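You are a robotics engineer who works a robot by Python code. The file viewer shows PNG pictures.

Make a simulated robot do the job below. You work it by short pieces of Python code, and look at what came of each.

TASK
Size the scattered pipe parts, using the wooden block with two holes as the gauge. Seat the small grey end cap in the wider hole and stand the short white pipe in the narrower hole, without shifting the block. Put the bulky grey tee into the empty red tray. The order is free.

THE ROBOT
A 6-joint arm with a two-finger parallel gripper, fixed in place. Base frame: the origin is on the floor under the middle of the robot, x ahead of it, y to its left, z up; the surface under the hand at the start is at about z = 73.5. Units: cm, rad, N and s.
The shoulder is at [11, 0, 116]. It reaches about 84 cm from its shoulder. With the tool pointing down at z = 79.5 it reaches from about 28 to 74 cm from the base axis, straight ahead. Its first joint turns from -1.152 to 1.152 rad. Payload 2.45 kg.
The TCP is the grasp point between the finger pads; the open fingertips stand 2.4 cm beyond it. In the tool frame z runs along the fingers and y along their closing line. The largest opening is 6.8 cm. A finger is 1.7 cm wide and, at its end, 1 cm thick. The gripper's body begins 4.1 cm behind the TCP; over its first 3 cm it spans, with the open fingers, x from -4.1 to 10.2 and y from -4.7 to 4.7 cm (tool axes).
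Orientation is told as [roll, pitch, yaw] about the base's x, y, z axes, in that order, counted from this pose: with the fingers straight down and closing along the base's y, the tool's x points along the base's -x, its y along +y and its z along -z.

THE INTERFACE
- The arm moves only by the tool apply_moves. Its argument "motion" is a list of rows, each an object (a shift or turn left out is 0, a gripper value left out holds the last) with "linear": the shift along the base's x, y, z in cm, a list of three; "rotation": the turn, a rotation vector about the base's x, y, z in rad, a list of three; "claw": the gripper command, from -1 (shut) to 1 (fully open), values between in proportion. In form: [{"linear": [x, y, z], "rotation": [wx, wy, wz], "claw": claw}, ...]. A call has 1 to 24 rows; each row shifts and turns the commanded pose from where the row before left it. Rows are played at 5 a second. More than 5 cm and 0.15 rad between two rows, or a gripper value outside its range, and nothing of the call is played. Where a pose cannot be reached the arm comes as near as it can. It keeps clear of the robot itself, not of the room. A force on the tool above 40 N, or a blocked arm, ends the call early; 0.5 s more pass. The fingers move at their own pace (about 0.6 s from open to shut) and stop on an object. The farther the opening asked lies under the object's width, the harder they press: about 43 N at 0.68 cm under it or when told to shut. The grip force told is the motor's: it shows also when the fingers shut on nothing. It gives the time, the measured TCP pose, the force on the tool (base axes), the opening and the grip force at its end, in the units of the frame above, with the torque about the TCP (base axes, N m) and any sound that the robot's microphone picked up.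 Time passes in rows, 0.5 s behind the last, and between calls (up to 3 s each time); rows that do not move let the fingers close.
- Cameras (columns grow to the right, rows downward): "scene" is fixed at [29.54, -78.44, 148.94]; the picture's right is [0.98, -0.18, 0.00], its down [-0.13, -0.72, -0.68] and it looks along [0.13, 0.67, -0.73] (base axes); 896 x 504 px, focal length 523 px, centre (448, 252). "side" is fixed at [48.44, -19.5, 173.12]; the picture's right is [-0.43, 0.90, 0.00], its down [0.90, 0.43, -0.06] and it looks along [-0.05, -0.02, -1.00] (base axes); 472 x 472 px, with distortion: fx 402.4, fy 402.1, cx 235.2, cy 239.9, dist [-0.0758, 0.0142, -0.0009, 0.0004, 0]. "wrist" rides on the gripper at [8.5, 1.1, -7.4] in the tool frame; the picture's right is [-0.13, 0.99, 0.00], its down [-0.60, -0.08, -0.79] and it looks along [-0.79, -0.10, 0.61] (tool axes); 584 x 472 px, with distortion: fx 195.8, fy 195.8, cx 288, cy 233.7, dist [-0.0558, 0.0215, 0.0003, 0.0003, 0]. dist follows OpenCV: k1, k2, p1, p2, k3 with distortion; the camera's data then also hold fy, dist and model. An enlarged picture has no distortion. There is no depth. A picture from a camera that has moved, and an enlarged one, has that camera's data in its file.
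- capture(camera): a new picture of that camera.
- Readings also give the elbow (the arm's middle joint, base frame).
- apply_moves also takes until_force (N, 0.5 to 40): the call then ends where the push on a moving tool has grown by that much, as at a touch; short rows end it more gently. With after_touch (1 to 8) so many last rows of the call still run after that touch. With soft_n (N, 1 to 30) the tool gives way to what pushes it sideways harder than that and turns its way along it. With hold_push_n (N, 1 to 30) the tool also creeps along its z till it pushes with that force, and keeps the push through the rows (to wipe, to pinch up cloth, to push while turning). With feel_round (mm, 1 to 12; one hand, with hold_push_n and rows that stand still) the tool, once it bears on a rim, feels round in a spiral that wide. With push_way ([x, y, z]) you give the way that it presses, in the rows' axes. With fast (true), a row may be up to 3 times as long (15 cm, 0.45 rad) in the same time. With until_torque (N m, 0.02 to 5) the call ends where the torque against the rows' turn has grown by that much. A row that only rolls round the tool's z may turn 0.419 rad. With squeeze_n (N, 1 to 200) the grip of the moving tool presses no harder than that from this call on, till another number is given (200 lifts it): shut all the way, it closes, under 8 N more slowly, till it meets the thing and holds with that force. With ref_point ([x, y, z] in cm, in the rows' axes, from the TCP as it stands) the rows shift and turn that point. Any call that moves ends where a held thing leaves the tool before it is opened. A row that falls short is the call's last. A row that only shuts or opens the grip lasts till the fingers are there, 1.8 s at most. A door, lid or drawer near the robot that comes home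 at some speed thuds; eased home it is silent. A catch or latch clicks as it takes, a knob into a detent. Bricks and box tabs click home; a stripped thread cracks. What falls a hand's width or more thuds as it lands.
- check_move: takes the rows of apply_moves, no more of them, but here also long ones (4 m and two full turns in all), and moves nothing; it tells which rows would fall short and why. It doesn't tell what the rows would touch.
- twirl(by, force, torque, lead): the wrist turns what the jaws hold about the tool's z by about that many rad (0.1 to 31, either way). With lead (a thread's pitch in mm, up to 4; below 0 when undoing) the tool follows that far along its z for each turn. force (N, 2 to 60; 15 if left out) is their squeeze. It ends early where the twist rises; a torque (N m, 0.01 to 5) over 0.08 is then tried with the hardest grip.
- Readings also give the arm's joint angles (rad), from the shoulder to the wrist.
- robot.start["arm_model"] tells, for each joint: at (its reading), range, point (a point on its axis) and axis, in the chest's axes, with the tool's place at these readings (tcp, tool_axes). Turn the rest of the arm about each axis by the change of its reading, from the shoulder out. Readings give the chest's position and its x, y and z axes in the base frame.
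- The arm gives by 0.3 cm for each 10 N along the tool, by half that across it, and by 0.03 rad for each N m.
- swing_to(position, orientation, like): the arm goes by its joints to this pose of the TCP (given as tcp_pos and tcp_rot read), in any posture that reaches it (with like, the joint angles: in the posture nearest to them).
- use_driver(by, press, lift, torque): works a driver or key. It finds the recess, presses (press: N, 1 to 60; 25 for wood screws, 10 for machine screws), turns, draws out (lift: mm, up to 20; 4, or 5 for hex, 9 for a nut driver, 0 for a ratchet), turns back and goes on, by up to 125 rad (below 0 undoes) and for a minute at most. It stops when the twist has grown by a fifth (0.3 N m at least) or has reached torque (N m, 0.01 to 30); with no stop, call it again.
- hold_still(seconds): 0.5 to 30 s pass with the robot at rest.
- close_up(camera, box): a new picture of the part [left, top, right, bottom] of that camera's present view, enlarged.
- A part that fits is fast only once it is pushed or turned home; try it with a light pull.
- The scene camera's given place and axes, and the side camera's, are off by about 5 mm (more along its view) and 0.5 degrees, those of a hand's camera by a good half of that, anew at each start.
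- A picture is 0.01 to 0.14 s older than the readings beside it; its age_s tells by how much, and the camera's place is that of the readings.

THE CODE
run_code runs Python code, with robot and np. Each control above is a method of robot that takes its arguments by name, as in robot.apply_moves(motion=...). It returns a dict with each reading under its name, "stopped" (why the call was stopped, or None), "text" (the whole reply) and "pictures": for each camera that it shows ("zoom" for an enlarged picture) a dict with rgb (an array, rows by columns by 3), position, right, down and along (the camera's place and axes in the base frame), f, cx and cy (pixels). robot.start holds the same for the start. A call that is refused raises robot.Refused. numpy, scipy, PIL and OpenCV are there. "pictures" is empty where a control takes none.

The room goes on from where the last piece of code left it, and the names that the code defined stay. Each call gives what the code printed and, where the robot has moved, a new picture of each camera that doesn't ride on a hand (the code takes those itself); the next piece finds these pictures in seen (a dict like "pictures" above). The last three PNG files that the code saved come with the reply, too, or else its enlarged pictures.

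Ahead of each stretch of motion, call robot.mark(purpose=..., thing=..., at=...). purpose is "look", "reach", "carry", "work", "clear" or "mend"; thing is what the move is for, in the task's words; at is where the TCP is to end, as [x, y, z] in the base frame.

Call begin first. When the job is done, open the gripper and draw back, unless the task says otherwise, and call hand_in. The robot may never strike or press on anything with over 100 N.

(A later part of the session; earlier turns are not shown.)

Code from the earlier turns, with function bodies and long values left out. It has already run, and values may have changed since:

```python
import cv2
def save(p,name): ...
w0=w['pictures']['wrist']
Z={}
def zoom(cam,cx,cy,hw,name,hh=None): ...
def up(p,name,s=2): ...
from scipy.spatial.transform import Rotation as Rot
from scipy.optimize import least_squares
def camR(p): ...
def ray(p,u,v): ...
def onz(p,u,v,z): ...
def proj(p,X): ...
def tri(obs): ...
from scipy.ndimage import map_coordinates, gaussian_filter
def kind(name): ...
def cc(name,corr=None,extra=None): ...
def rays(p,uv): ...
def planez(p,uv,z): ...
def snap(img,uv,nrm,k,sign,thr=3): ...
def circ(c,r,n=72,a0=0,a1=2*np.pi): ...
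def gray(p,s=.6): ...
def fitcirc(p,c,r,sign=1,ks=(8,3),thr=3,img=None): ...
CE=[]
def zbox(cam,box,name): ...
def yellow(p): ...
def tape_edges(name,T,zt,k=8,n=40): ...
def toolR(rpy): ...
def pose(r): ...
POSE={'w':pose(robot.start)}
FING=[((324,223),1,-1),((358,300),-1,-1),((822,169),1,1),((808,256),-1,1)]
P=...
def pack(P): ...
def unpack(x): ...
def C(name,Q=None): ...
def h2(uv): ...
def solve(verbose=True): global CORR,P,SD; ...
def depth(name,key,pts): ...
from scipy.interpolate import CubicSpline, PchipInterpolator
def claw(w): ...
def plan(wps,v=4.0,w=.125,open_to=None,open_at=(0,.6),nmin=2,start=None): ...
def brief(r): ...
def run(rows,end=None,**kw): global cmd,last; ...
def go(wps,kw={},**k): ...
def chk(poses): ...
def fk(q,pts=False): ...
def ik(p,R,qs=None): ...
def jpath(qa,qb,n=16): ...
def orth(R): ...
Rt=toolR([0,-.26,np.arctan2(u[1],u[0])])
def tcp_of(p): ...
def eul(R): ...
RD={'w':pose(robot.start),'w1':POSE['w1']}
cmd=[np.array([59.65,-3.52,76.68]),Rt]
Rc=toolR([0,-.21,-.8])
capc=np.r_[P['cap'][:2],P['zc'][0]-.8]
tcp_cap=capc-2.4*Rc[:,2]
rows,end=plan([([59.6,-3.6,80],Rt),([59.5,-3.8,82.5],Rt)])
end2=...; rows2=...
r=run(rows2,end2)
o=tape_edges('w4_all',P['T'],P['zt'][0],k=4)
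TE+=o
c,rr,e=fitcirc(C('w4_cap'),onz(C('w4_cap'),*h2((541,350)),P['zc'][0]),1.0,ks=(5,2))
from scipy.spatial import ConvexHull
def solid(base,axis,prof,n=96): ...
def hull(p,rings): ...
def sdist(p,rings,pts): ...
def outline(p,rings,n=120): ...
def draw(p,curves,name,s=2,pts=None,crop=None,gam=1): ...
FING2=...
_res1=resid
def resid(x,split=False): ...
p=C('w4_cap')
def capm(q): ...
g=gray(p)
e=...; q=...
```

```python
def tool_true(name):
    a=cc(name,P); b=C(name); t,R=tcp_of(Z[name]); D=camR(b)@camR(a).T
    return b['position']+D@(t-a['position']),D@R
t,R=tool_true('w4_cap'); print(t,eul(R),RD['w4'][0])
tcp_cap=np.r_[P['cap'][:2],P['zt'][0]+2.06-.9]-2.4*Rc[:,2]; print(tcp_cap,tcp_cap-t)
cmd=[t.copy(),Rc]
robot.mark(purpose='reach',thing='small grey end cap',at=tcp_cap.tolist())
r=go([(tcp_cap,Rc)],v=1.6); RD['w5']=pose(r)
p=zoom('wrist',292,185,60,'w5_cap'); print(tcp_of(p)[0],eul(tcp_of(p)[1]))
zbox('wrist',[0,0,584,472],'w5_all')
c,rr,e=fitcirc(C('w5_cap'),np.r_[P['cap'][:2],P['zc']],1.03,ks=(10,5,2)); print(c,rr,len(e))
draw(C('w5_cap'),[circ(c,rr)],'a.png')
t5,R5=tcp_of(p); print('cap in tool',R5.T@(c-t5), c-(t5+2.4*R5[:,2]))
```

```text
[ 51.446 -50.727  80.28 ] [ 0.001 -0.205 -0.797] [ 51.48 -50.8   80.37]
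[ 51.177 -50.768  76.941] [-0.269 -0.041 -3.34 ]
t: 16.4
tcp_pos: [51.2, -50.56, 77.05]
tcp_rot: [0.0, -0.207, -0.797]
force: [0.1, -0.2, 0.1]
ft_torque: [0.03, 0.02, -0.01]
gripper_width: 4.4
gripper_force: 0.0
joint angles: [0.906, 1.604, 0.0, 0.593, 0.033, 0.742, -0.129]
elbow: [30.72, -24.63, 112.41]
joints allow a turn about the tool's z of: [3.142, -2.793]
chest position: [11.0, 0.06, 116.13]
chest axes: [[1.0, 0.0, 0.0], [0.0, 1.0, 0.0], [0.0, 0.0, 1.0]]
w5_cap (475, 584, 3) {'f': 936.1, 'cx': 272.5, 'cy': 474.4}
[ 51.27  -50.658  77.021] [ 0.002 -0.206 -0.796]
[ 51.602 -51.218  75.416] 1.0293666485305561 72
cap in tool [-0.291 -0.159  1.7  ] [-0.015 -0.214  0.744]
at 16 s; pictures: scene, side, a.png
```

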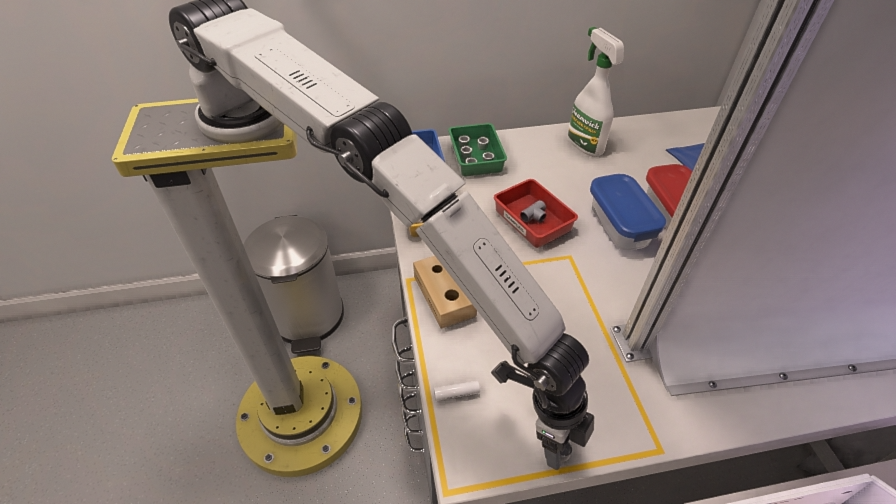

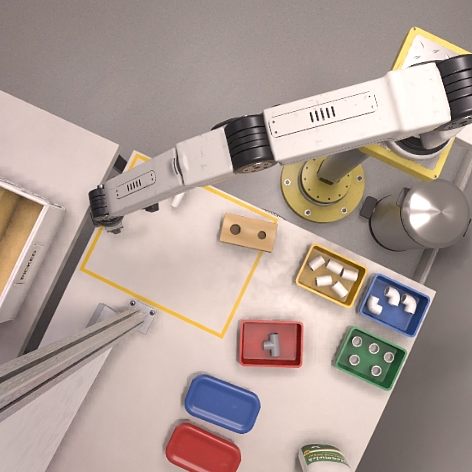

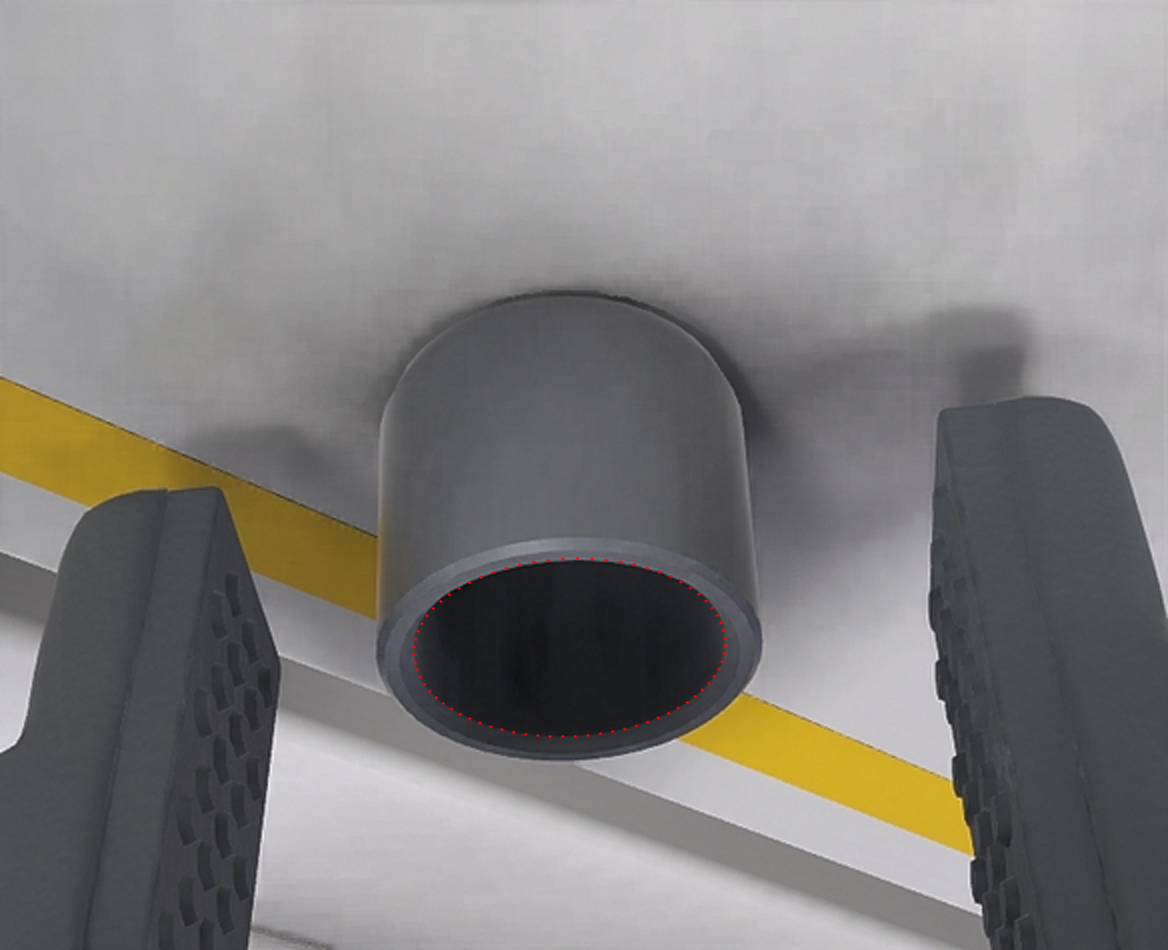

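```python
CE.append(('cap','w5_cap',e)); o=tape_edges('w5_all',P['T'],P['zt'][0],k=4); TE+=o; P['e_w5']=np.zeros(6)
r=run([{'linear':[-.02,-.2,-.05],'claw':claw(3.4)},{'claw':-1},{},{}],[cmd[0]+[-.02,-.2,-.05],Rc],squeeze_n=25); RD['w6']=pose(r)
p=zoom('wrist',292,185,60,'w6_cap'); print(tcp_of(p)[0],eul(tcp_of(p)[1]))
zbox('wrist',[0,0,584,472],'w6_all')
c,rr,e=fitcirc(C('w6_cap'),np.r_[P['cap'][:2],P['zc']],1.03,ks=(10,5,2)); print(c,rr,len(e))
draw(C('w6_cap'),[circ(c,rr)],'a.png',gam=.7)
t5,R5=tcp_of(p); print('cap in tool',R5.T@(c-t5), c-(t5+2.4*R5[:,2]))
save(zoom('scene',562,450,75,'sc_cap6'),'b.png')
```

```text
t: 18.1
tcp_pos: [51.18, -50.91, 76.98]
tcp_rot: [0.0, -0.209, -0.797]
force: [0.1, 0.6, -0.3]
mean force: [0.03, -0.14, -0.12]
ft_torque: [0.0, 0.03, -0.02]
gripper_width: 2.39
gripper_force: 24.9
joint angles: [0.908, 1.614, 0.0, 0.571, 0.033, 0.75, -0.133]
elbow: [30.42, -24.86, 111.95]
joints allow a turn about the tool's z of: [3.142, -2.793]
chest position: [11.0, 0.06, 116.13]
chest axes: [[1.0, 0.0, 0.0], [0.0, 1.0, 0.0], [0.0, 0.0, 1.0]]
w6_cap (475, 584, 3) {'f': 936.1, 'cx': 272.5, 'cy': 474.4}
[ 51.263 -50.784  76.976] [ 0.001 -0.207 -0.797]
[ 51.557 -51.088  75.416] 1.0257682789619778 70
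cap in tool [-0.092 -0.005  1.614] [-0.054  0.047  0.788]
sc_cap6 (504, 896, 3) {'f': 3126.6, 'cx': -233.0, 'cy': -930.7}
at 18 s; pictures: scene, side, a.png, b.png
```

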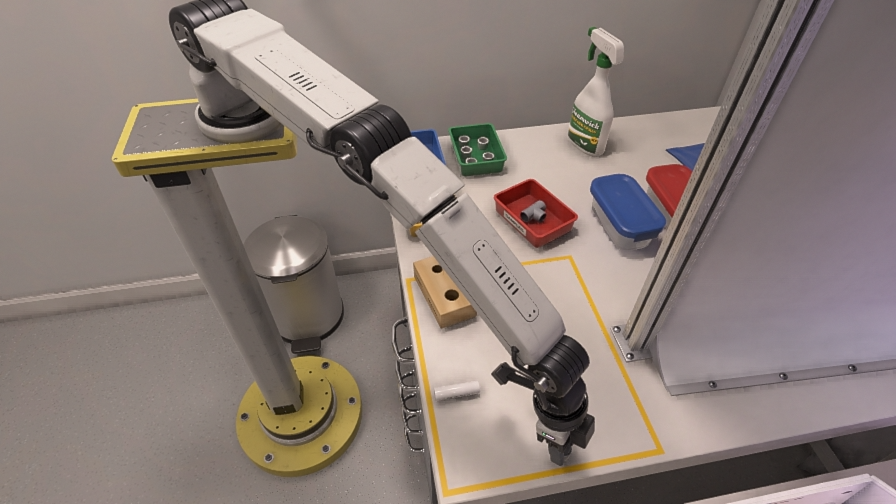

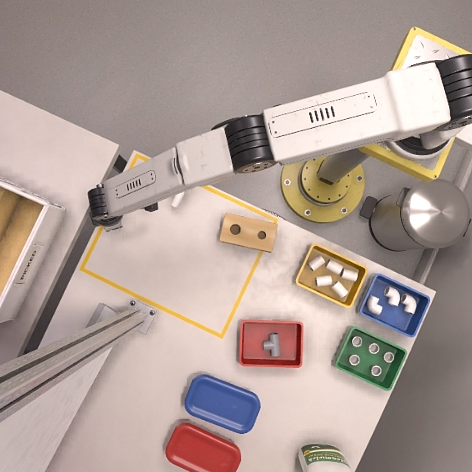

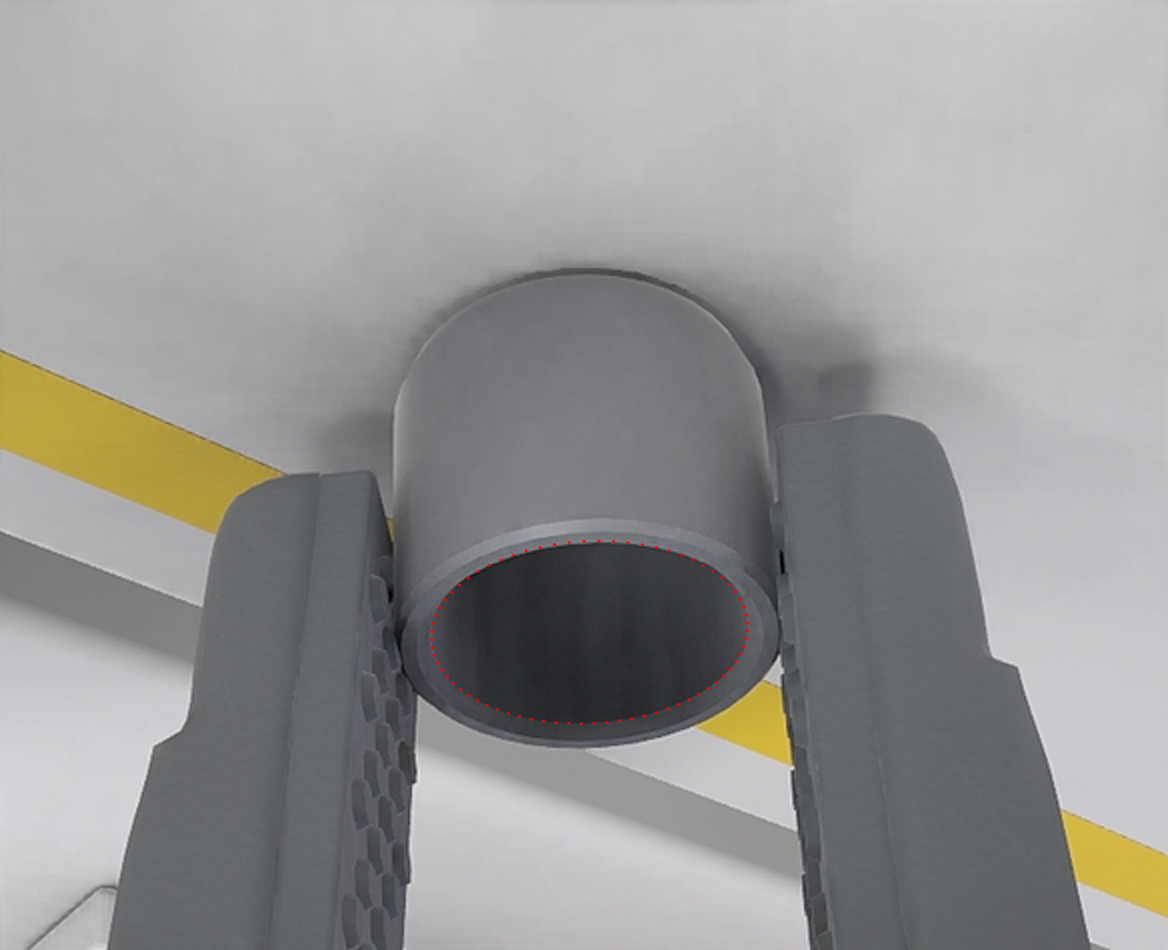

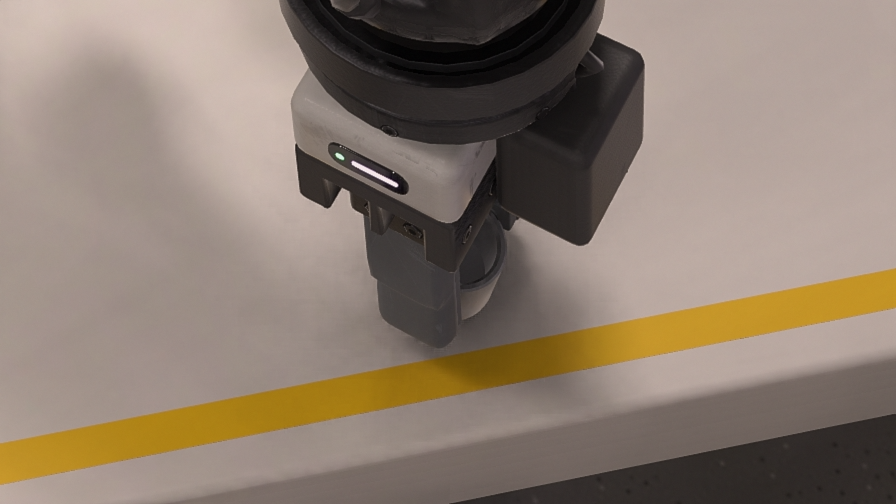

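```python
cap_tool=R5.T@(c-t5)
cmd=[np.array([51.2,-50.87,76.93]),Rc]
Ri=toolR([0,-.208,-.65])
hov=np.r_[P['wide'][:2],P['zb'][0]+.5+(P['zc'][0]-P['zt'][0])]-Ri@cap_tool; print(hov)
def inpl(p): return (p,toolR([0,-.208,np.arctan2(p[1],p[0]-11)]))
rows,end=plan([([50.9,-50.3,80],Rc),inpl([47.5,-42,83.5]),inpl([43.5,-31,84]),inpl([41,-23.8,83.4]),(hov,Ri)])
print(len(rows),robot.check_move(motion=rows)['text'])
robot.mark(purpose='carry',thing='small grey end cap',at=(hov-[0,0,1.35]).tolist())
r=run(rows+[{}],end); RD['w7']=pose(r)
p=zoom('wrist',292,185,60,'w7_cap'); print(tcp_of(p)[0],eul(tcp_of(p)[1])); up(p,'a.png')
up(zbox('wrist',[0,0,584,472],'w7_all'),'b.png')
save(zoom('scene',446,289,75,'sc_cap7'),'c.png')
```

```text
[ 40.49  -22.316  81.496]
11 every row is in reach
t: 20.8
tcp_pos: [40.46, -22.25, 81.43]
tcp_rot: [0.004, -0.207, -0.651]
force: [0.2, 0.3, -0.2]
ft_torque: [-0.01, 0.01, -0.02]
gripper_width: 2.39
gripper_force: 25.0
joint angles: [0.646, 0.93, 0.0, 2.115, -0.016, -0.112, 0.021]
elbow: [32.67, -16.19, 132.51]
joints allow a turn about the tool's z of: [3.142, -2.967]
chest position: [11.0, 0.06, 116.13]
chest axes: [[1.0, 0.0, 0.0], [0.0, 1.0, 0.0], [0.0, 0.0, 1.0]]
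w7_cap (475, 584, 3) {'f': 936.1, 'cx': 272.5, 'cy': 474.4}
[ 40.544 -22.025  81.393] [ 0.005 -0.207 -0.65 ]
sc_cap7 (504, 896, 3) {'f': 3126.6, 'cx': 459.9, 'cy': 31.0}
at 21 s; pictures: scene, side, a.png, b.png, c.png
```

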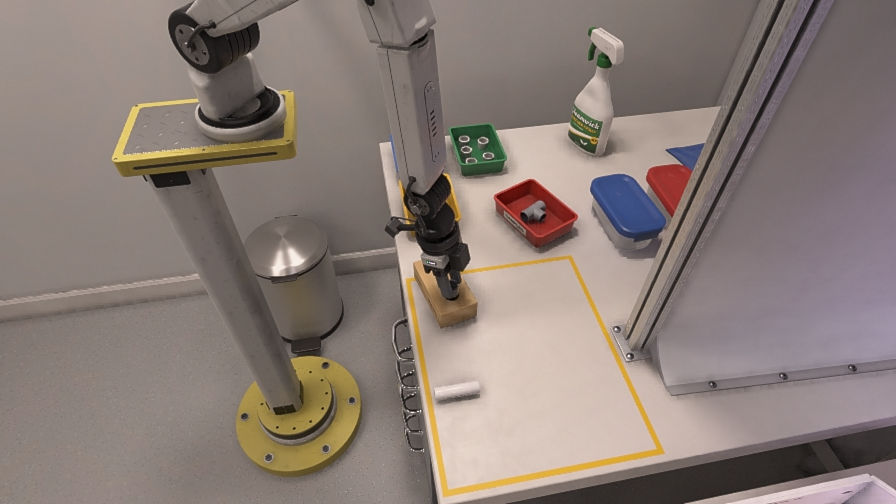

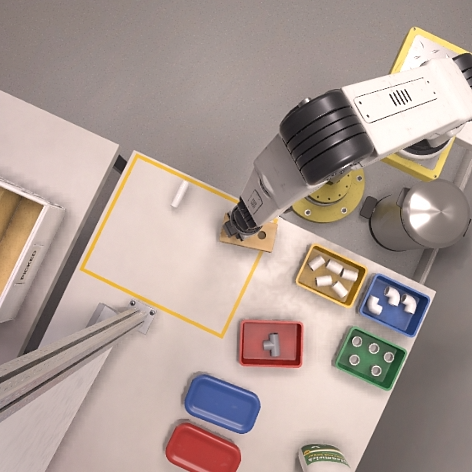

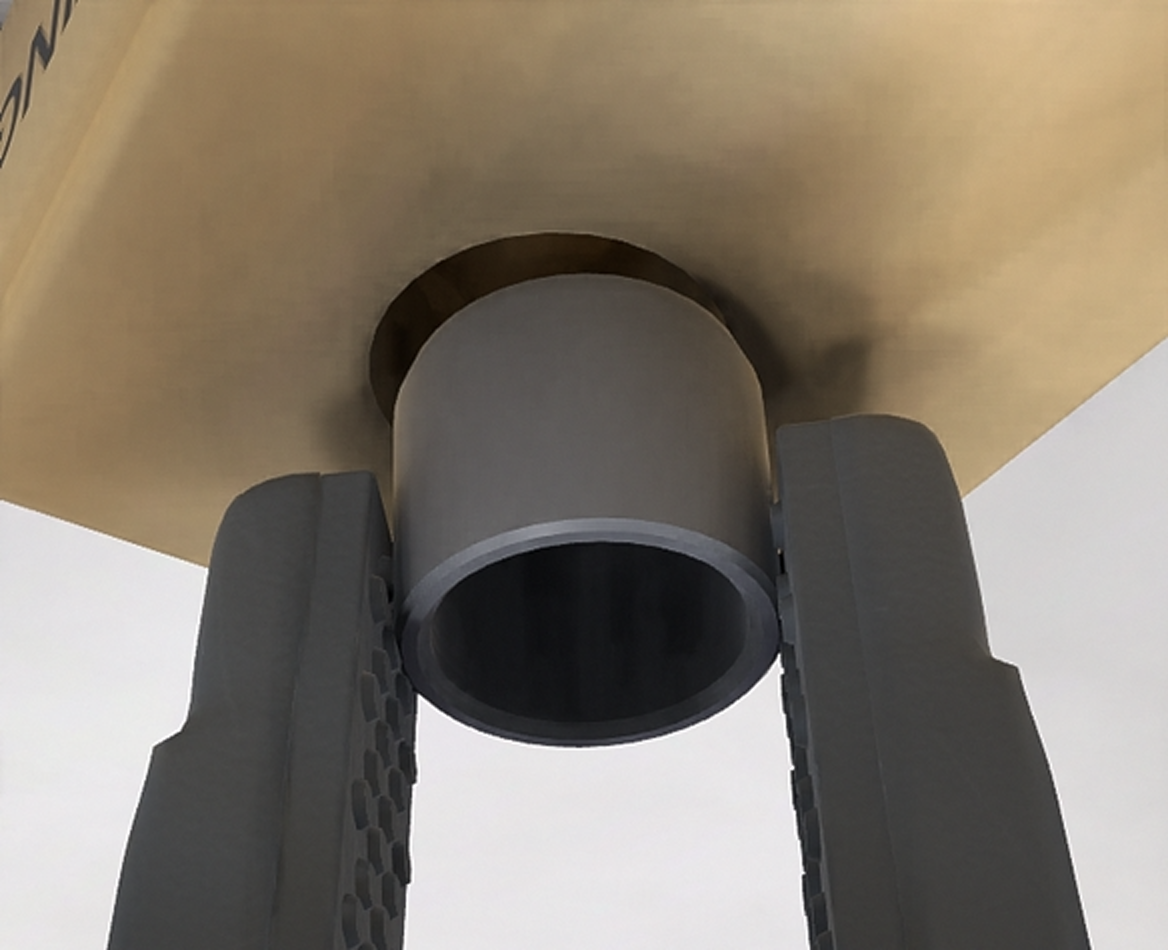

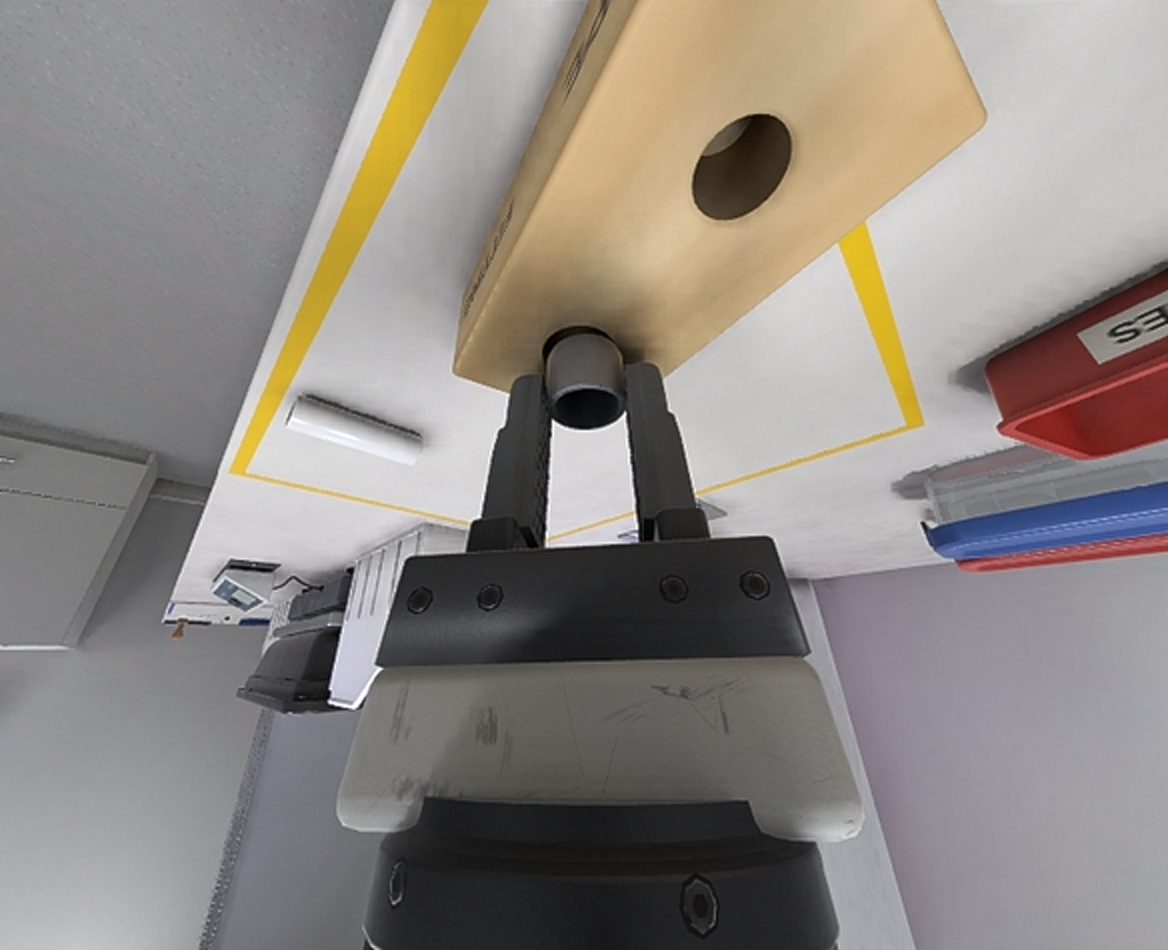

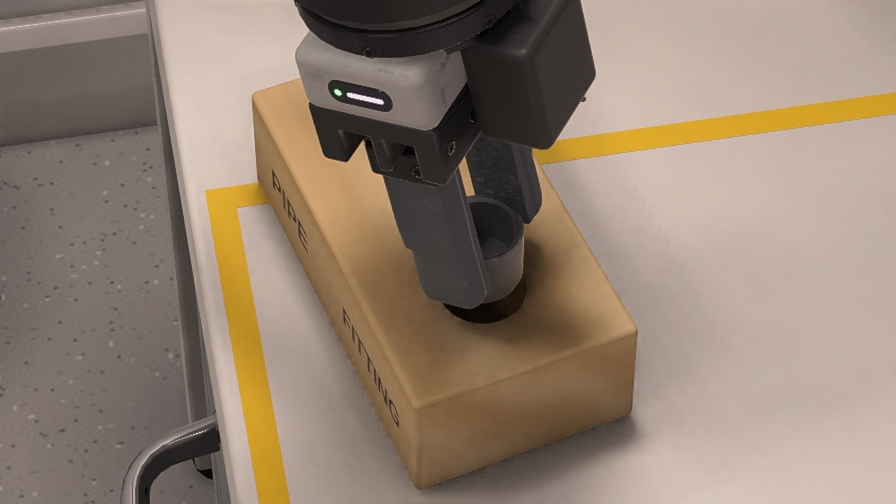

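```python
zoom('wrist',371,84,55,'w7_nar')
c,rr,e=fitcirc(C('w7_nar'),np.r_[P['narrow'][:2],P['zb']],1.014,ks=(30,10,3)); print(c,rr,len(e)); CE.append(('narrow','w7_nar',e))
def arc_edges(p,pts,z,r,sign=1,thr=1.5,n=60,img=None):
    X=planez(p,np.array(pts,float),z)
    s=least_squares(lambda q:np.linalg.norm(X[:,:2]-q,axis=1)-r,P['wide'][:2] if r>1.1 else P['narrow'][:2]); c=np.r_[s.x,z]
    a=np.unwrap(np.arctan2(X[:,1]-c[1],X[:,0]-c[0]))
    uv=proj(p,circ(c,r,n,a[0],a[-1])); t=np.gradient(uv,axis=0); nn=np.c_[t[:,1],-t[:,0]]; nn/=np.linalg.norm(nn,axis=1)[:,None]
    if ((uv-proj(p,c))*nn).sum()<0: nn=-nn
    return c,snap(gray(p) if img is None else img,uv,nn,3,sign,thr)
c,e=arc_edges(C('w7_cap'),h2([(388,422),(369,358),(420,274),(545,232),(690,274)]),P['zb'][0],1.275); print(c,len(e)); CE.append(('wide','w7_cap',e))
P['e_w7']=np.zeros(6); P['e_w6']=np.zeros(6)
solve(False)
for n in ['w7_all','w6_all']:
    o=tape_edges(n,P['T'],P['zt'][0],k=4); print([(a[1],a[2],len(a[3])) for a in o]); TE+=o
solve()
c6,rr,e=fitcirc(C('w6_cap'),np.r_[P['cap'][:2],P['zc']],1.03,ks=(10,5,2)); t,R=tool_true('w6_cap'); cap_tool=R.T@(c6-t); cap_ax=R.T@[0,0,1]; print(c6,rr,cap_tool)
t,R=tool_true('w7_cap'); cc7=t+R@cap_tool; ax=R@cap_ax; hC=P['zc'][0]-P['zt'][0]; bot=cc7-ax*hC
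print('tcp',t,eul(R),'cap bottom',bot,'axis',ax,'off',bot-np.r_[P['wide'][:2],P['zb']])
rings=solid(bot,ax,[(.17,1.26),(2.02,1.26),(hC,1.03)],48)+[circ(np.r_[P['wide'][:2],P['zb']],1.275,48)]
draw(C('sc_cap7'),rings,'a.png',s=6,crop=(400,180,570,340),gam=.6)
draw(C('w7_cap'),rings,'b.png',gam=.7)
```

```text
w7_nar (475, 584, 3) {'f': 992.2, 'cx': -142.6, 'cy': 1019.2}
[ 39.397 -16.112  77.453] 1.0229124012618547 72
[ 40.842 -22.494  77.453] 60
[(0, -1, 35), (1, 1, 24)]
[(0, 1, 15), (1, -1, 21)]
sc [-0.132 -0.865  0.151 -0.008  0.003 -0.001] +- [0.16  0.169 0.174 0.002 0.002 0.002]
sd [-0.06  -0.009 -1.015  0.     0.005  0.002] +- [0.271 0.246 0.205 0.003 0.003 0.002]
w [-0.271 -0.008  0.151 -0.01  -0.     0.001] +- [0.026 0.045 0.077 0.001 0.002 0.001]
T [ 50.054 -33.943  -0.001  16.031  19.53    0.87 ] +- [0.064 0.048 0.002 0.036 0.042 0.01 ]
zt [73.399] +- [0.08]
zb [77.436] +- [0.083]
wide [ 40.859 -22.552   1.277] +- [0.062 0.049 0.004]
narrow [ 39.404 -16.187   1.017] +- [0.067 0.055 0.003]
cap [ 51.571 -51.12    1.028] +- [0.068 0.064 0.005]
zc [75.402] +- [0.079]
fing [0.819 3.497 2.385] +- [0.01  0.015 0.049]
sym [ 1.833 -5.001  2.943  1.616] +- [0.105 0.072 0.05  0.029]
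scr1 [ 68.079 -32.472  74.298] +- [0.091 0.058 0.088]
scr2 [ 68.081 -37.892  74.299] +- [0.091 0.059 0.086]
e_w [-0.038  0.004  0.011  0.001  0.    -0.   ] +- [0.054 0.051 0.053 0.001 0.001 0.001]
e_w1 [ 0.02  -0.023  0.01  -0.002 -0.001  0.   ] +- [0.054 0.058 0.042 0.002 0.002 0.002]
e_w4 [ 0.049  0.049  0.002  0.001 -0.002 -0.   ] +- [0.049 0.057 0.044 0.002 0.002 0.002]
e_w5 [-0.027  0.094 -0.017 -0.001  0.001  0.   ] +- [0.046 0.06  0.041 0.002 0.001 0.002]
e_w7 [ 0.016 -0.053 -0.028 -0.     0.    -0.   ] +- [0.045 0.054 0.046 0.002 0.002 0.001]
e_w6 [-0.014 -0.045  0.009 -0.001  0.001 -0.   ] +- [0.059 0.061 0.044 0.002 0.002 0.002]
{'prior': 5.0, 'widesc_block': 1.1, 'widesd_block': 0.7, 'widew_block': 0.4, 'narrowsc_block': 1.4, 'narrowsd_block': 0.6, 'narroww_block': 0.5, 'capsc_cap': 1.9, 'capsd_cap': 2.9, 'capw_cap': 1.0, 'capw4_cap': 1.8, 'capw5_cap': 3.0, 'narroww7_nar': 0.6, 'widew7_cap': 0.9, 'sc_all01': 0.6, 'sc_all0-1': 0.5, 'sc_all11': 1.1, 'sc_all1-1': 0.8, 'sd_all01': 1.0, 'sd_all0-1': 0.2, 'sd_all11': 0.7, 'sd_all1-1': 2.7, 'w_all01': 0.9, 'w_all0-1': 0.3, 'w_all11': 0.6, 'w_all1-1': 0.7, 'w1_all01': 0.5, 'w1_all11': 0.4, 'w4_all01': 0.3, 'w4_all1-1': 0.5, 'w5_all01': 0.5, 'w5_all1-1': 0.8, 'w7_all0-1': 0.4, 'w7_all11': 0.1, 'w6_all01': 0.2, 'w6_all1-1': 0.2, 'scr1': 0.7, 'scr2': 0.5, 'fing': 3.5, 'sym': 0.6, 'x0': 0.0}
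[ 51.553 -51.161  75.402] 1.0257477958888297 [-0.115 -0.008  1.643]
tcp [ 40.557 -22.082  81.365] [ 0.004 -0.207 -0.65 ] cap bottom [ 40.921 -22.348  77.779] axis [-0.003 -0.003  1.   ] off [0.063 0.205 0.343]
at 21 s; pictures: a.png, b.png
```

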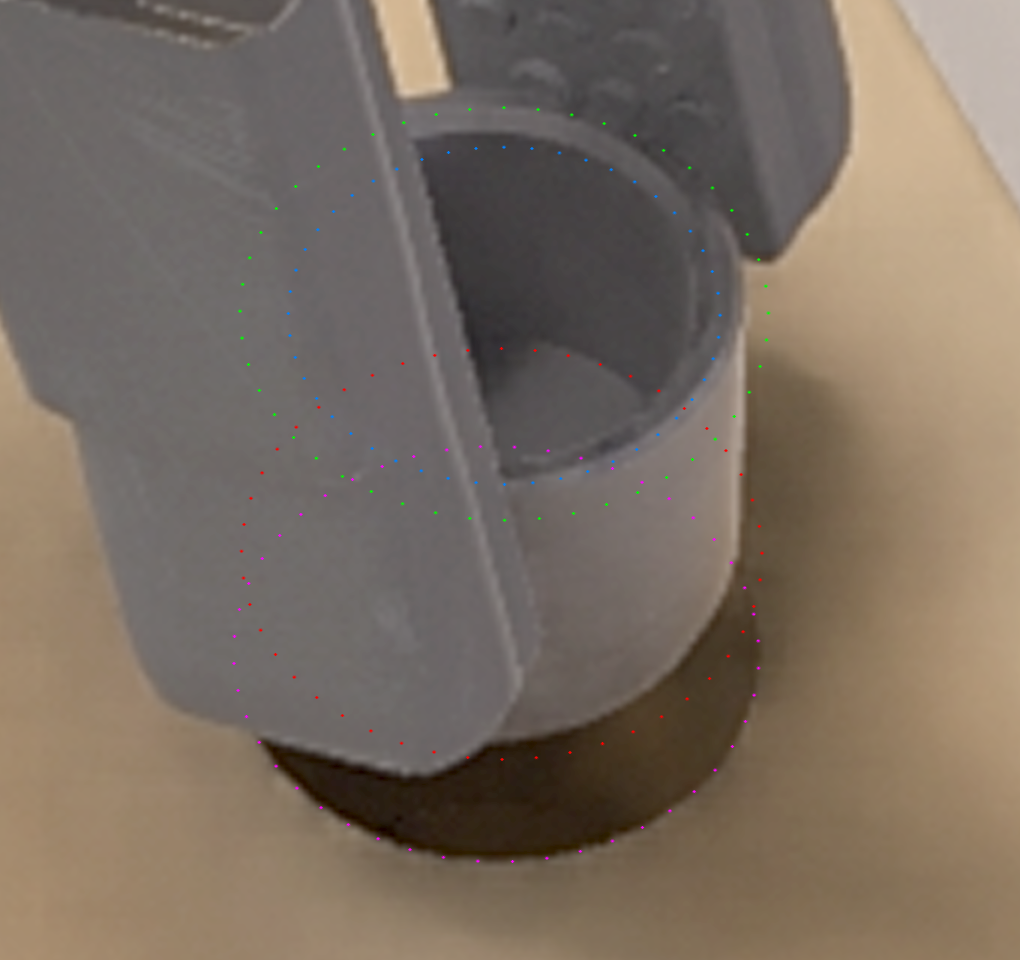

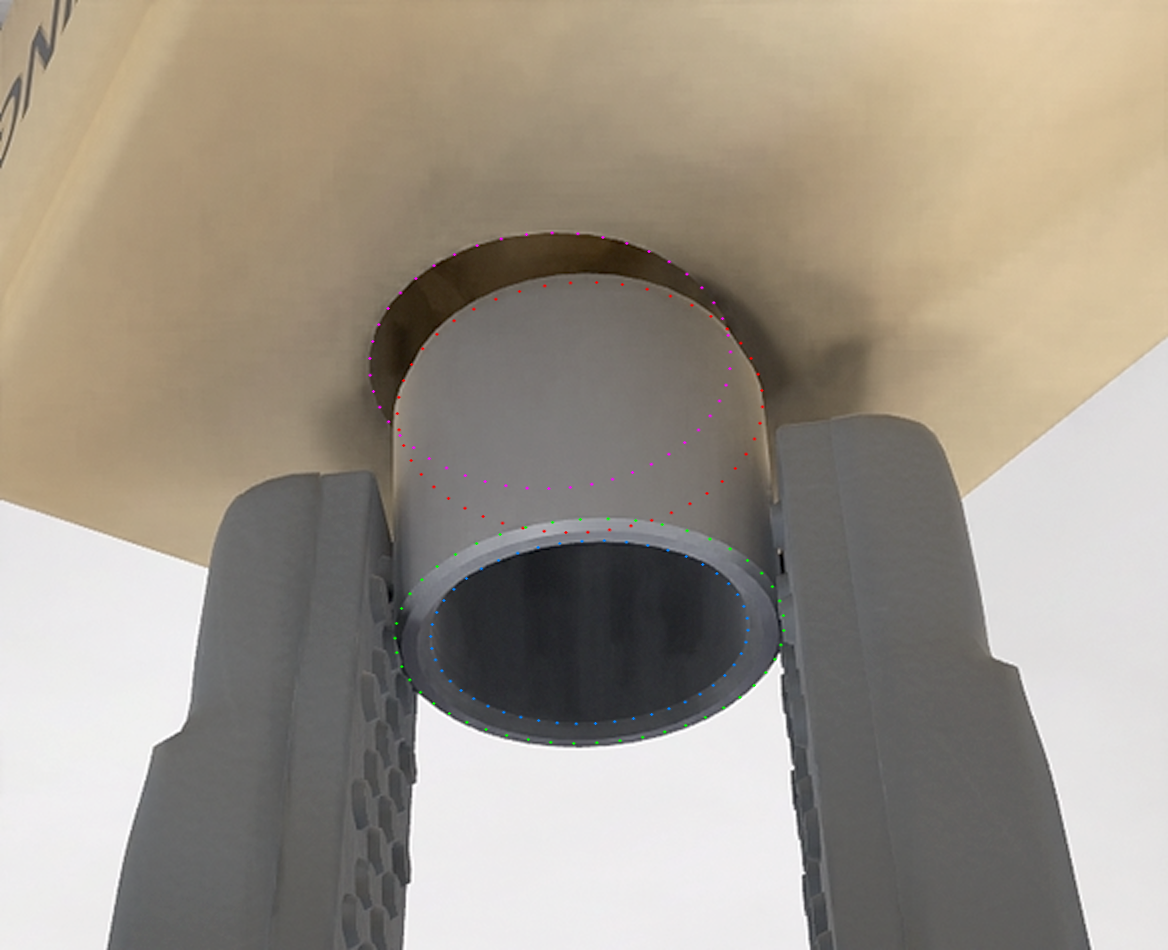

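```python
def ring_sd(p,ring,pts): return sdist(p,[ring],pts)
def cgrad_snap(p,uv,nrm,k,thr=1.2):
    a=(p['rgb']/255.)**.7*255; ch=[gaussian_filter(a[...,i],.6) for i in range(3)]; s=np.arange(-k,k+.01,.2); out=[]
    H,W=ch[0].shape
    for q,n in zip(uv,nrm):
        Pp=q+s[:,None]*n
        if Pp.min()<1 or Pp[:,0].max()>W-2 or Pp[:,1].max()>H-2: continue
        g=np.sqrt(sum(np.gradient(map_coordinates(c_,[Pp[:,1],Pp[:,0]],order=3,prefilter=False),.2)**2 for c_ in ch)/3); i=g.argmax()
        if 0<i<len(s)-1 and g[i]>thr: out.append(Pp[i])
    return np.array(out).reshape(-1,2)
def trace(p,pts,k=1.5,n=None):
    pts=np.array(pts,float); s=np.r_[0,np.cumsum(np.linalg.norm(np.diff(pts,axis=0),axis=1))]; f=CubicSpline(s,pts); t=np.linspace(0,s[-1],n or 20)
    d=f(t,1); nn=np.c_[d[:,1],-d[:,0]]; nn/=np.linalg.norm(nn,axis=1)[:,None]; return cgrad_snap(p,f(t),nn,k)
def h6(pts,x0,y0,s=6): return (np.array(pts,float)+.5)/s-.5+[x0,y0]
E={}
E['w4_cap']=dict(sil=np.vstack([trace(Z['w4_cap'],h2(x)) for x in [[(372,145),(408,80),(470,38),(540,25),(610,38),(668,82),(698,145)],[(369,180),(366,320)],[(702,180),(713,310)],[(367,365),(400,427),(460,467),(540,480),(620,465),(685,420),(714,355)]]]),B=trace(Z['w4_cap'],h2([(385,285),(440,237),(545,212),(640,230),(700,283)])))
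E['w5_cap']=dict(sil=np.vstack([trace(Z['w5_cap'],h2(x)) for x in [[(384,405),(425,346),(490,307),(565,294),(640,308),(700,346),(738,400)],[(379,440),(377,630)],[(745,440),(759,610)],[(380,675),(420,722),(490,752),(565,760),(650,748),(720,715),(760,660)]]]),B=trace(Z['w5_cap'],h2([(400,600),(465,556),(570,537),(670,551),(740,595)])))
E['sc_cap']=dict(sil=np.vstack([trace(Z['sc_cap'],x) for x in [[(405,221),(420,198),(450,189),(483,201),(504,227),(509,255)],[(403,228),(393,265)],[(507,265),(498,288)],[(394,283),(410,306),(448,322),(478,314),(495,295)]]]),B=np.zeros((0,2)))
def held_edges(w):
    return dict(sil=np.vstack([trace(Z[w],h2(x)) for x in [[(400,390),(440,328),(505,288),(585,274),(660,288),(720,326),(758,380)],[(393,430),(394,520)],[(766,420),(773,510)],[(420,690),(490,734),(580,747),(680,731),(760,682)]]]),B=trace(Z[w],h2([(420,582),(490,536),(595,517),(690,532),(760,578)])))
E['w7_cap']=held_edges('w7_cap')
E['sc_cap7']=dict(sil=np.vstack([trace(Z['sc_cap7'],h6(x,400,180),n=n) for x,n in [([(746,330),(740,540)],15),([(735,575),(690,655),(600,720),(505,742)],25),([(410,98),(445,93)],4)]]),B=np.zeros((0,2)))
def capm(base,ax,sh): return solid(base,ax,[(sh[1],sh[0]),(sh[2],sh[0]),(sh[2]+sh[3],sh[0]-sh[3])])
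def rs(n,m):
    p=C(n); return np.r_[sdist(p,m,E[n]['sil']),ring_sd(p,m[1],E[n]['B'])]
def f(x):
    sh=x[:4]; o=[]
    for i,n in enumerate(['w4_cap','w5_cap','sc_cap']): o.append(rs(n,capm([*x[4+2*i:6+2*i],P['zt'][0]],[0,0,1],sh)))
    xy=x[4:10].reshape(3,2); o.append((xy-xy.mean(0)).ravel()/.02); o.append([(sh[3]-.05)/.01])
    return np.concatenate(o)
s=least_squares(f,np.r_[1.26,.17,2.02,.05,np.tile(P['cap'][:2],3)],loss='soft_l1',f_scale=.4); print(s.x,np.median(np.abs(s.fun))); SH=s.x[:4]
def fit_held(views,tilt_sd=.02,x0=None):
    def f(x):
        m=capm(x[:3],[x[3],x[4],1],SH*x[5]); return np.concatenate([rs(n,m) for n in views]+[x[3:5]/tilt_sd*1.5,[(x[5]-1)/.003*1.5]])
    s=least_squares(f,np.r_[bot,0,0,1] if x0 is None else x0,loss='soft_l1',f_scale=.4); print('off',s.x[:3]-np.r_[P['wide'][:2],P['zb']],'tilt',s.x[3:],'res',np.median(np.abs(s.fun)).round(2)); return s.x
fit_held(['w7_cap']); fit_held(['w7_cap','sc_cap7'],.0005); x=fit_held(['w7_cap','sc_cap7'])
rings=capm(x[:3],[x[3],x[4],1],SH*x[5])[:2]+[circ(np.r_[P['wide'][:2],P['zb']],1.275,48)]
draw(C('sc_cap7'),rings,'a.png',s=6,crop=(400,180,570,340),gam=.6)
draw(C('w7_cap'),rings,'b.png',gam=.7)
```

```text
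[  1.248   0.321   2.157   0.053  51.502 -51.033  51.452 -50.979  51.579 -51.168] 0.2712710130228402
off [-0.112  0.341  0.355] tilt [0.005 0.001 1.   ] res 0.14
off [-0.036  0.277  0.274] tilt [ 0.    -0.     1.008] res 0.21
off [-0.042  0.278  0.271] tilt [0.005 0.    1.009] res 0.18
at 21 s; pictures: a.png, b.png
```

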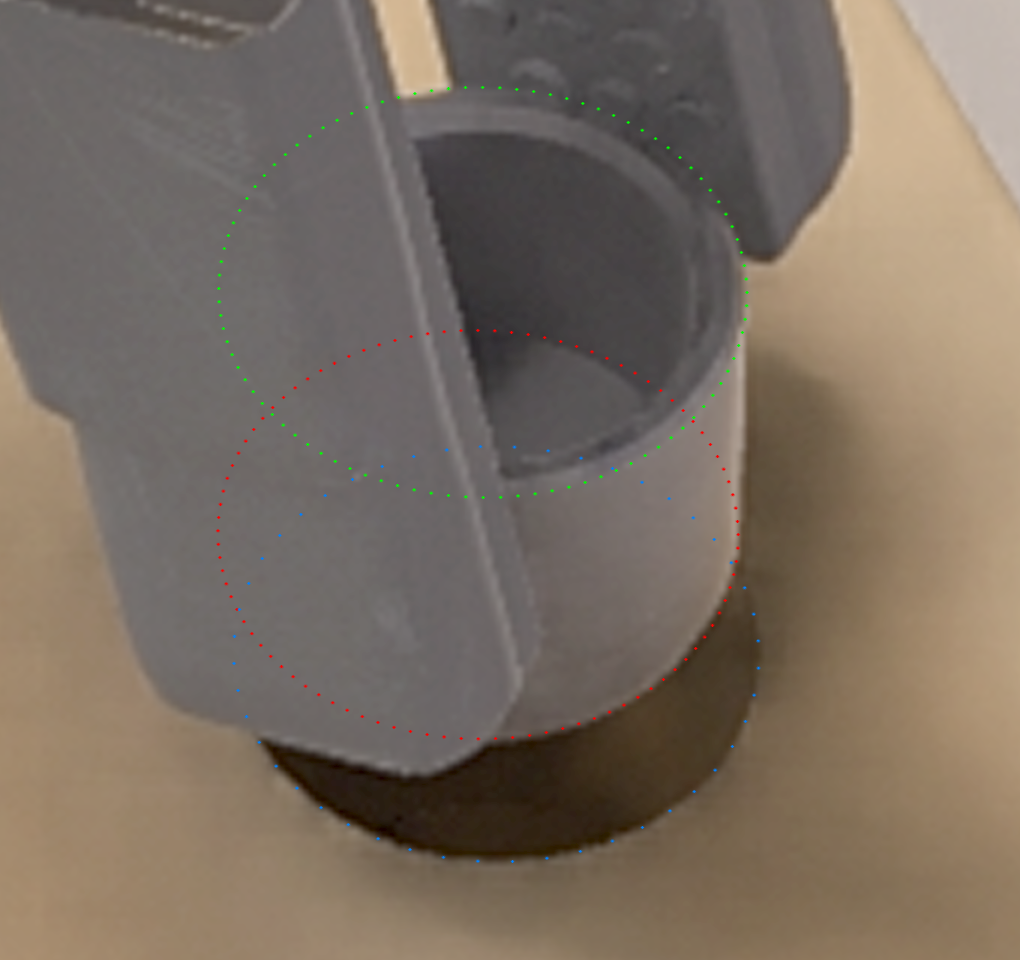

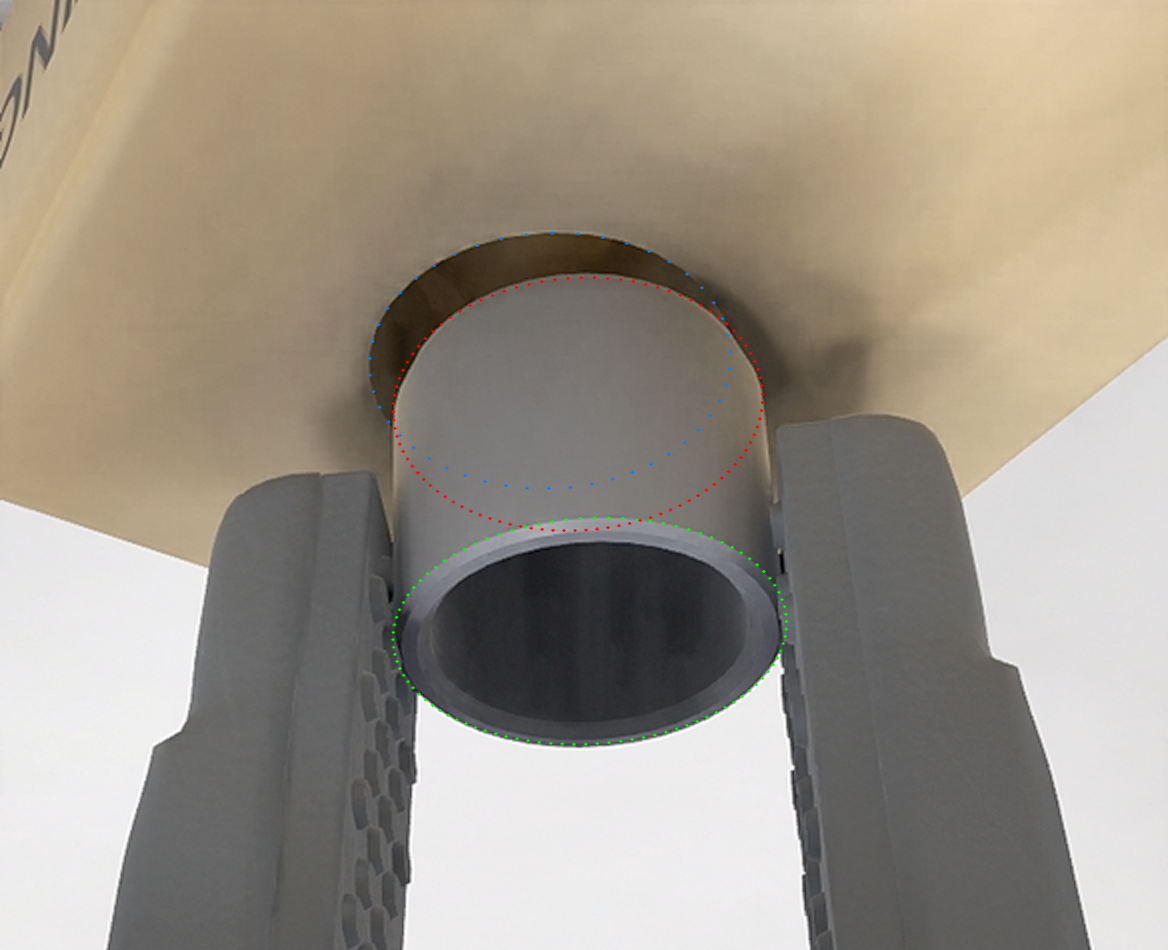

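```python
t,R=tool_true('w7_cap'); cap_b=R.T@(x[:3]-t)
def register(tag,circs,tapes):
    def f(e):
        Q=dict(P); Q['e_'+tag]=e; o=[e/[.1,.1,.1,.002,.002,.002]]
        for key,n,ed in circs:
            p=C(n,Q); X=planez(p,ed,P['zb'][0]); c=P[key]; o.append((np.hypot(X[:,0]-c[0],X[:,1]-c[1])-c[2])/(.015*np.sqrt(len(ed))*.2))
        cx,cy,yaw,hx,hy,wd=P['T']; R=np.array([[np.cos(yaw),-np.sin(yaw)],[np.sin(yaw),np.cos(yaw)]])
        for n,ax,sg,A,B in tapes:
            p=C(n,Q); X=(planez(p,A,P['zt'][0])+planez(p,B,P['zt'][0]))/2; L=(X[:,:2]-[cx,cy])@R; d=np.linalg.norm(X-p['position'],axis=1)
            o.append((L[:,ax]-sg*(hx,hy)[ax])/(d/p['f']*np.sqrt(len(A))*.2))
        return np.concatenate(o)
    s=least_squares(f,np.zeros(6),loss='soft_l1',x_scale='jac'); P['e_'+tag]=s.x; print('reg',s.x,np.linalg.norm(s.fun).round(2))
    CE.extend(circs); TE.extend(tapes)
def meas_cap(tag):
    zoom('wrist',292,185,60,tag+'_cap'); zoom('wrist',371,84,55,tag+'_nar'); zbox('wrist',[0,0,584,472],tag+'_all'); zoom('scene',446,289,75,'sc_cap'+tag[1:])
    c,rr,e=fitcirc(C(tag+'_nar'),np.r_[P['narrow'][:2],P['zb']],1.014,ks=(30,10,3))
    o=tape_edges(tag+'_all',P['T'],P['zt'][0],k=4)
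    d=c[:2]-P['narrow'][:2]; p=C(tag+'_cap')
    pts=proj(p,circ(np.r_[P['wide'][:2]+d,P['zb']],1.275,5,np.pi-.65-.7,np.pi-.65+1.4))
    c2,e2=arc_edges(p,pts,P['zb'][0],1.275)
    register(tag,[('narrow',tag+'_nar',e),('wide',tag+'_cap',e2)],o)
    t,R=tool_true(tag+'_cap'); b=t+R@cap_b; print('tcp',t,eul(R),'off',b-np.r_[P['wide'][:2],P['zb']])
    rings=capm(b,[0,0,1],SH*x[5])[:2]+[circ(np.r_[P['wide'][:2],P['zb']],1.275,48)]
    draw(C('sc_cap'+tag[1:]),rings,'a.png',s=6,crop=(400,180,570,340),gam=.6); draw(C(tag+'_cap'),rings,'b.png',gam=.7)
    return b-np.r_[P['wide'][:2],P['zb']]
def step(d,n=2,rot=(0,0,0),tail=1,**kw):
    d=np.array(d,float); rot=np.array(rot,float)
    return run([{'linear':(d/n).tolist(),'rotation':(rot/n).tolist()}]*n+[{}]*tail,[cmd[0]+d,Rot.from_rotvec(rot).as_matrix()@cmd[1]],**kw)
r=step([.04,-.265,-.08])
off=meas_cap('w8')
```

```text
t: 21.6
tcp_pos: [40.46, -22.55, 81.35]
tcp_rot: [0.004, -0.207, -0.651]
force: [0.2, 0.4, 0.1]
ft_torque: [-0.02, -0.01, -0.01]
gripper_width: 2.39
gripper_force: 24.8
joint angles: [0.653, 0.935, 0.0, 2.107, -0.031, -0.108, 0.03]
elbow: [32.52, -16.56, 132.4]
joints allow a turn about the tool's z of: [3.142, -2.967]
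chest position: [11.0, 0.06, 116.13]
chest axes: [[1.0, 0.0, 0.0], [0.0, 1.0, 0.0], [0.0, 0.0, 1.0]]
w8_cap (475, 584, 3) {'f': 936.1, 'cx': 272.5, 'cy': 474.4}
w8_nar (475, 584, 3) {'f': 992.2, 'cx': -142.6, 'cy': 1019.2}
sc_cap8 (504, 896, 3) {'f': 3126.6, 'cx': 459.9, 'cy': 31.0}
reg [-0.084  0.133 -0.106 -0.001  0.001  0.001] 2.37
tcp [ 40.565 -22.426  81.264] [ 0.005 -0.207 -0.65 ] off [-0.034 -0.065  0.17 ]
at 22 s; pictures: scene, side, a.png, b.png
```

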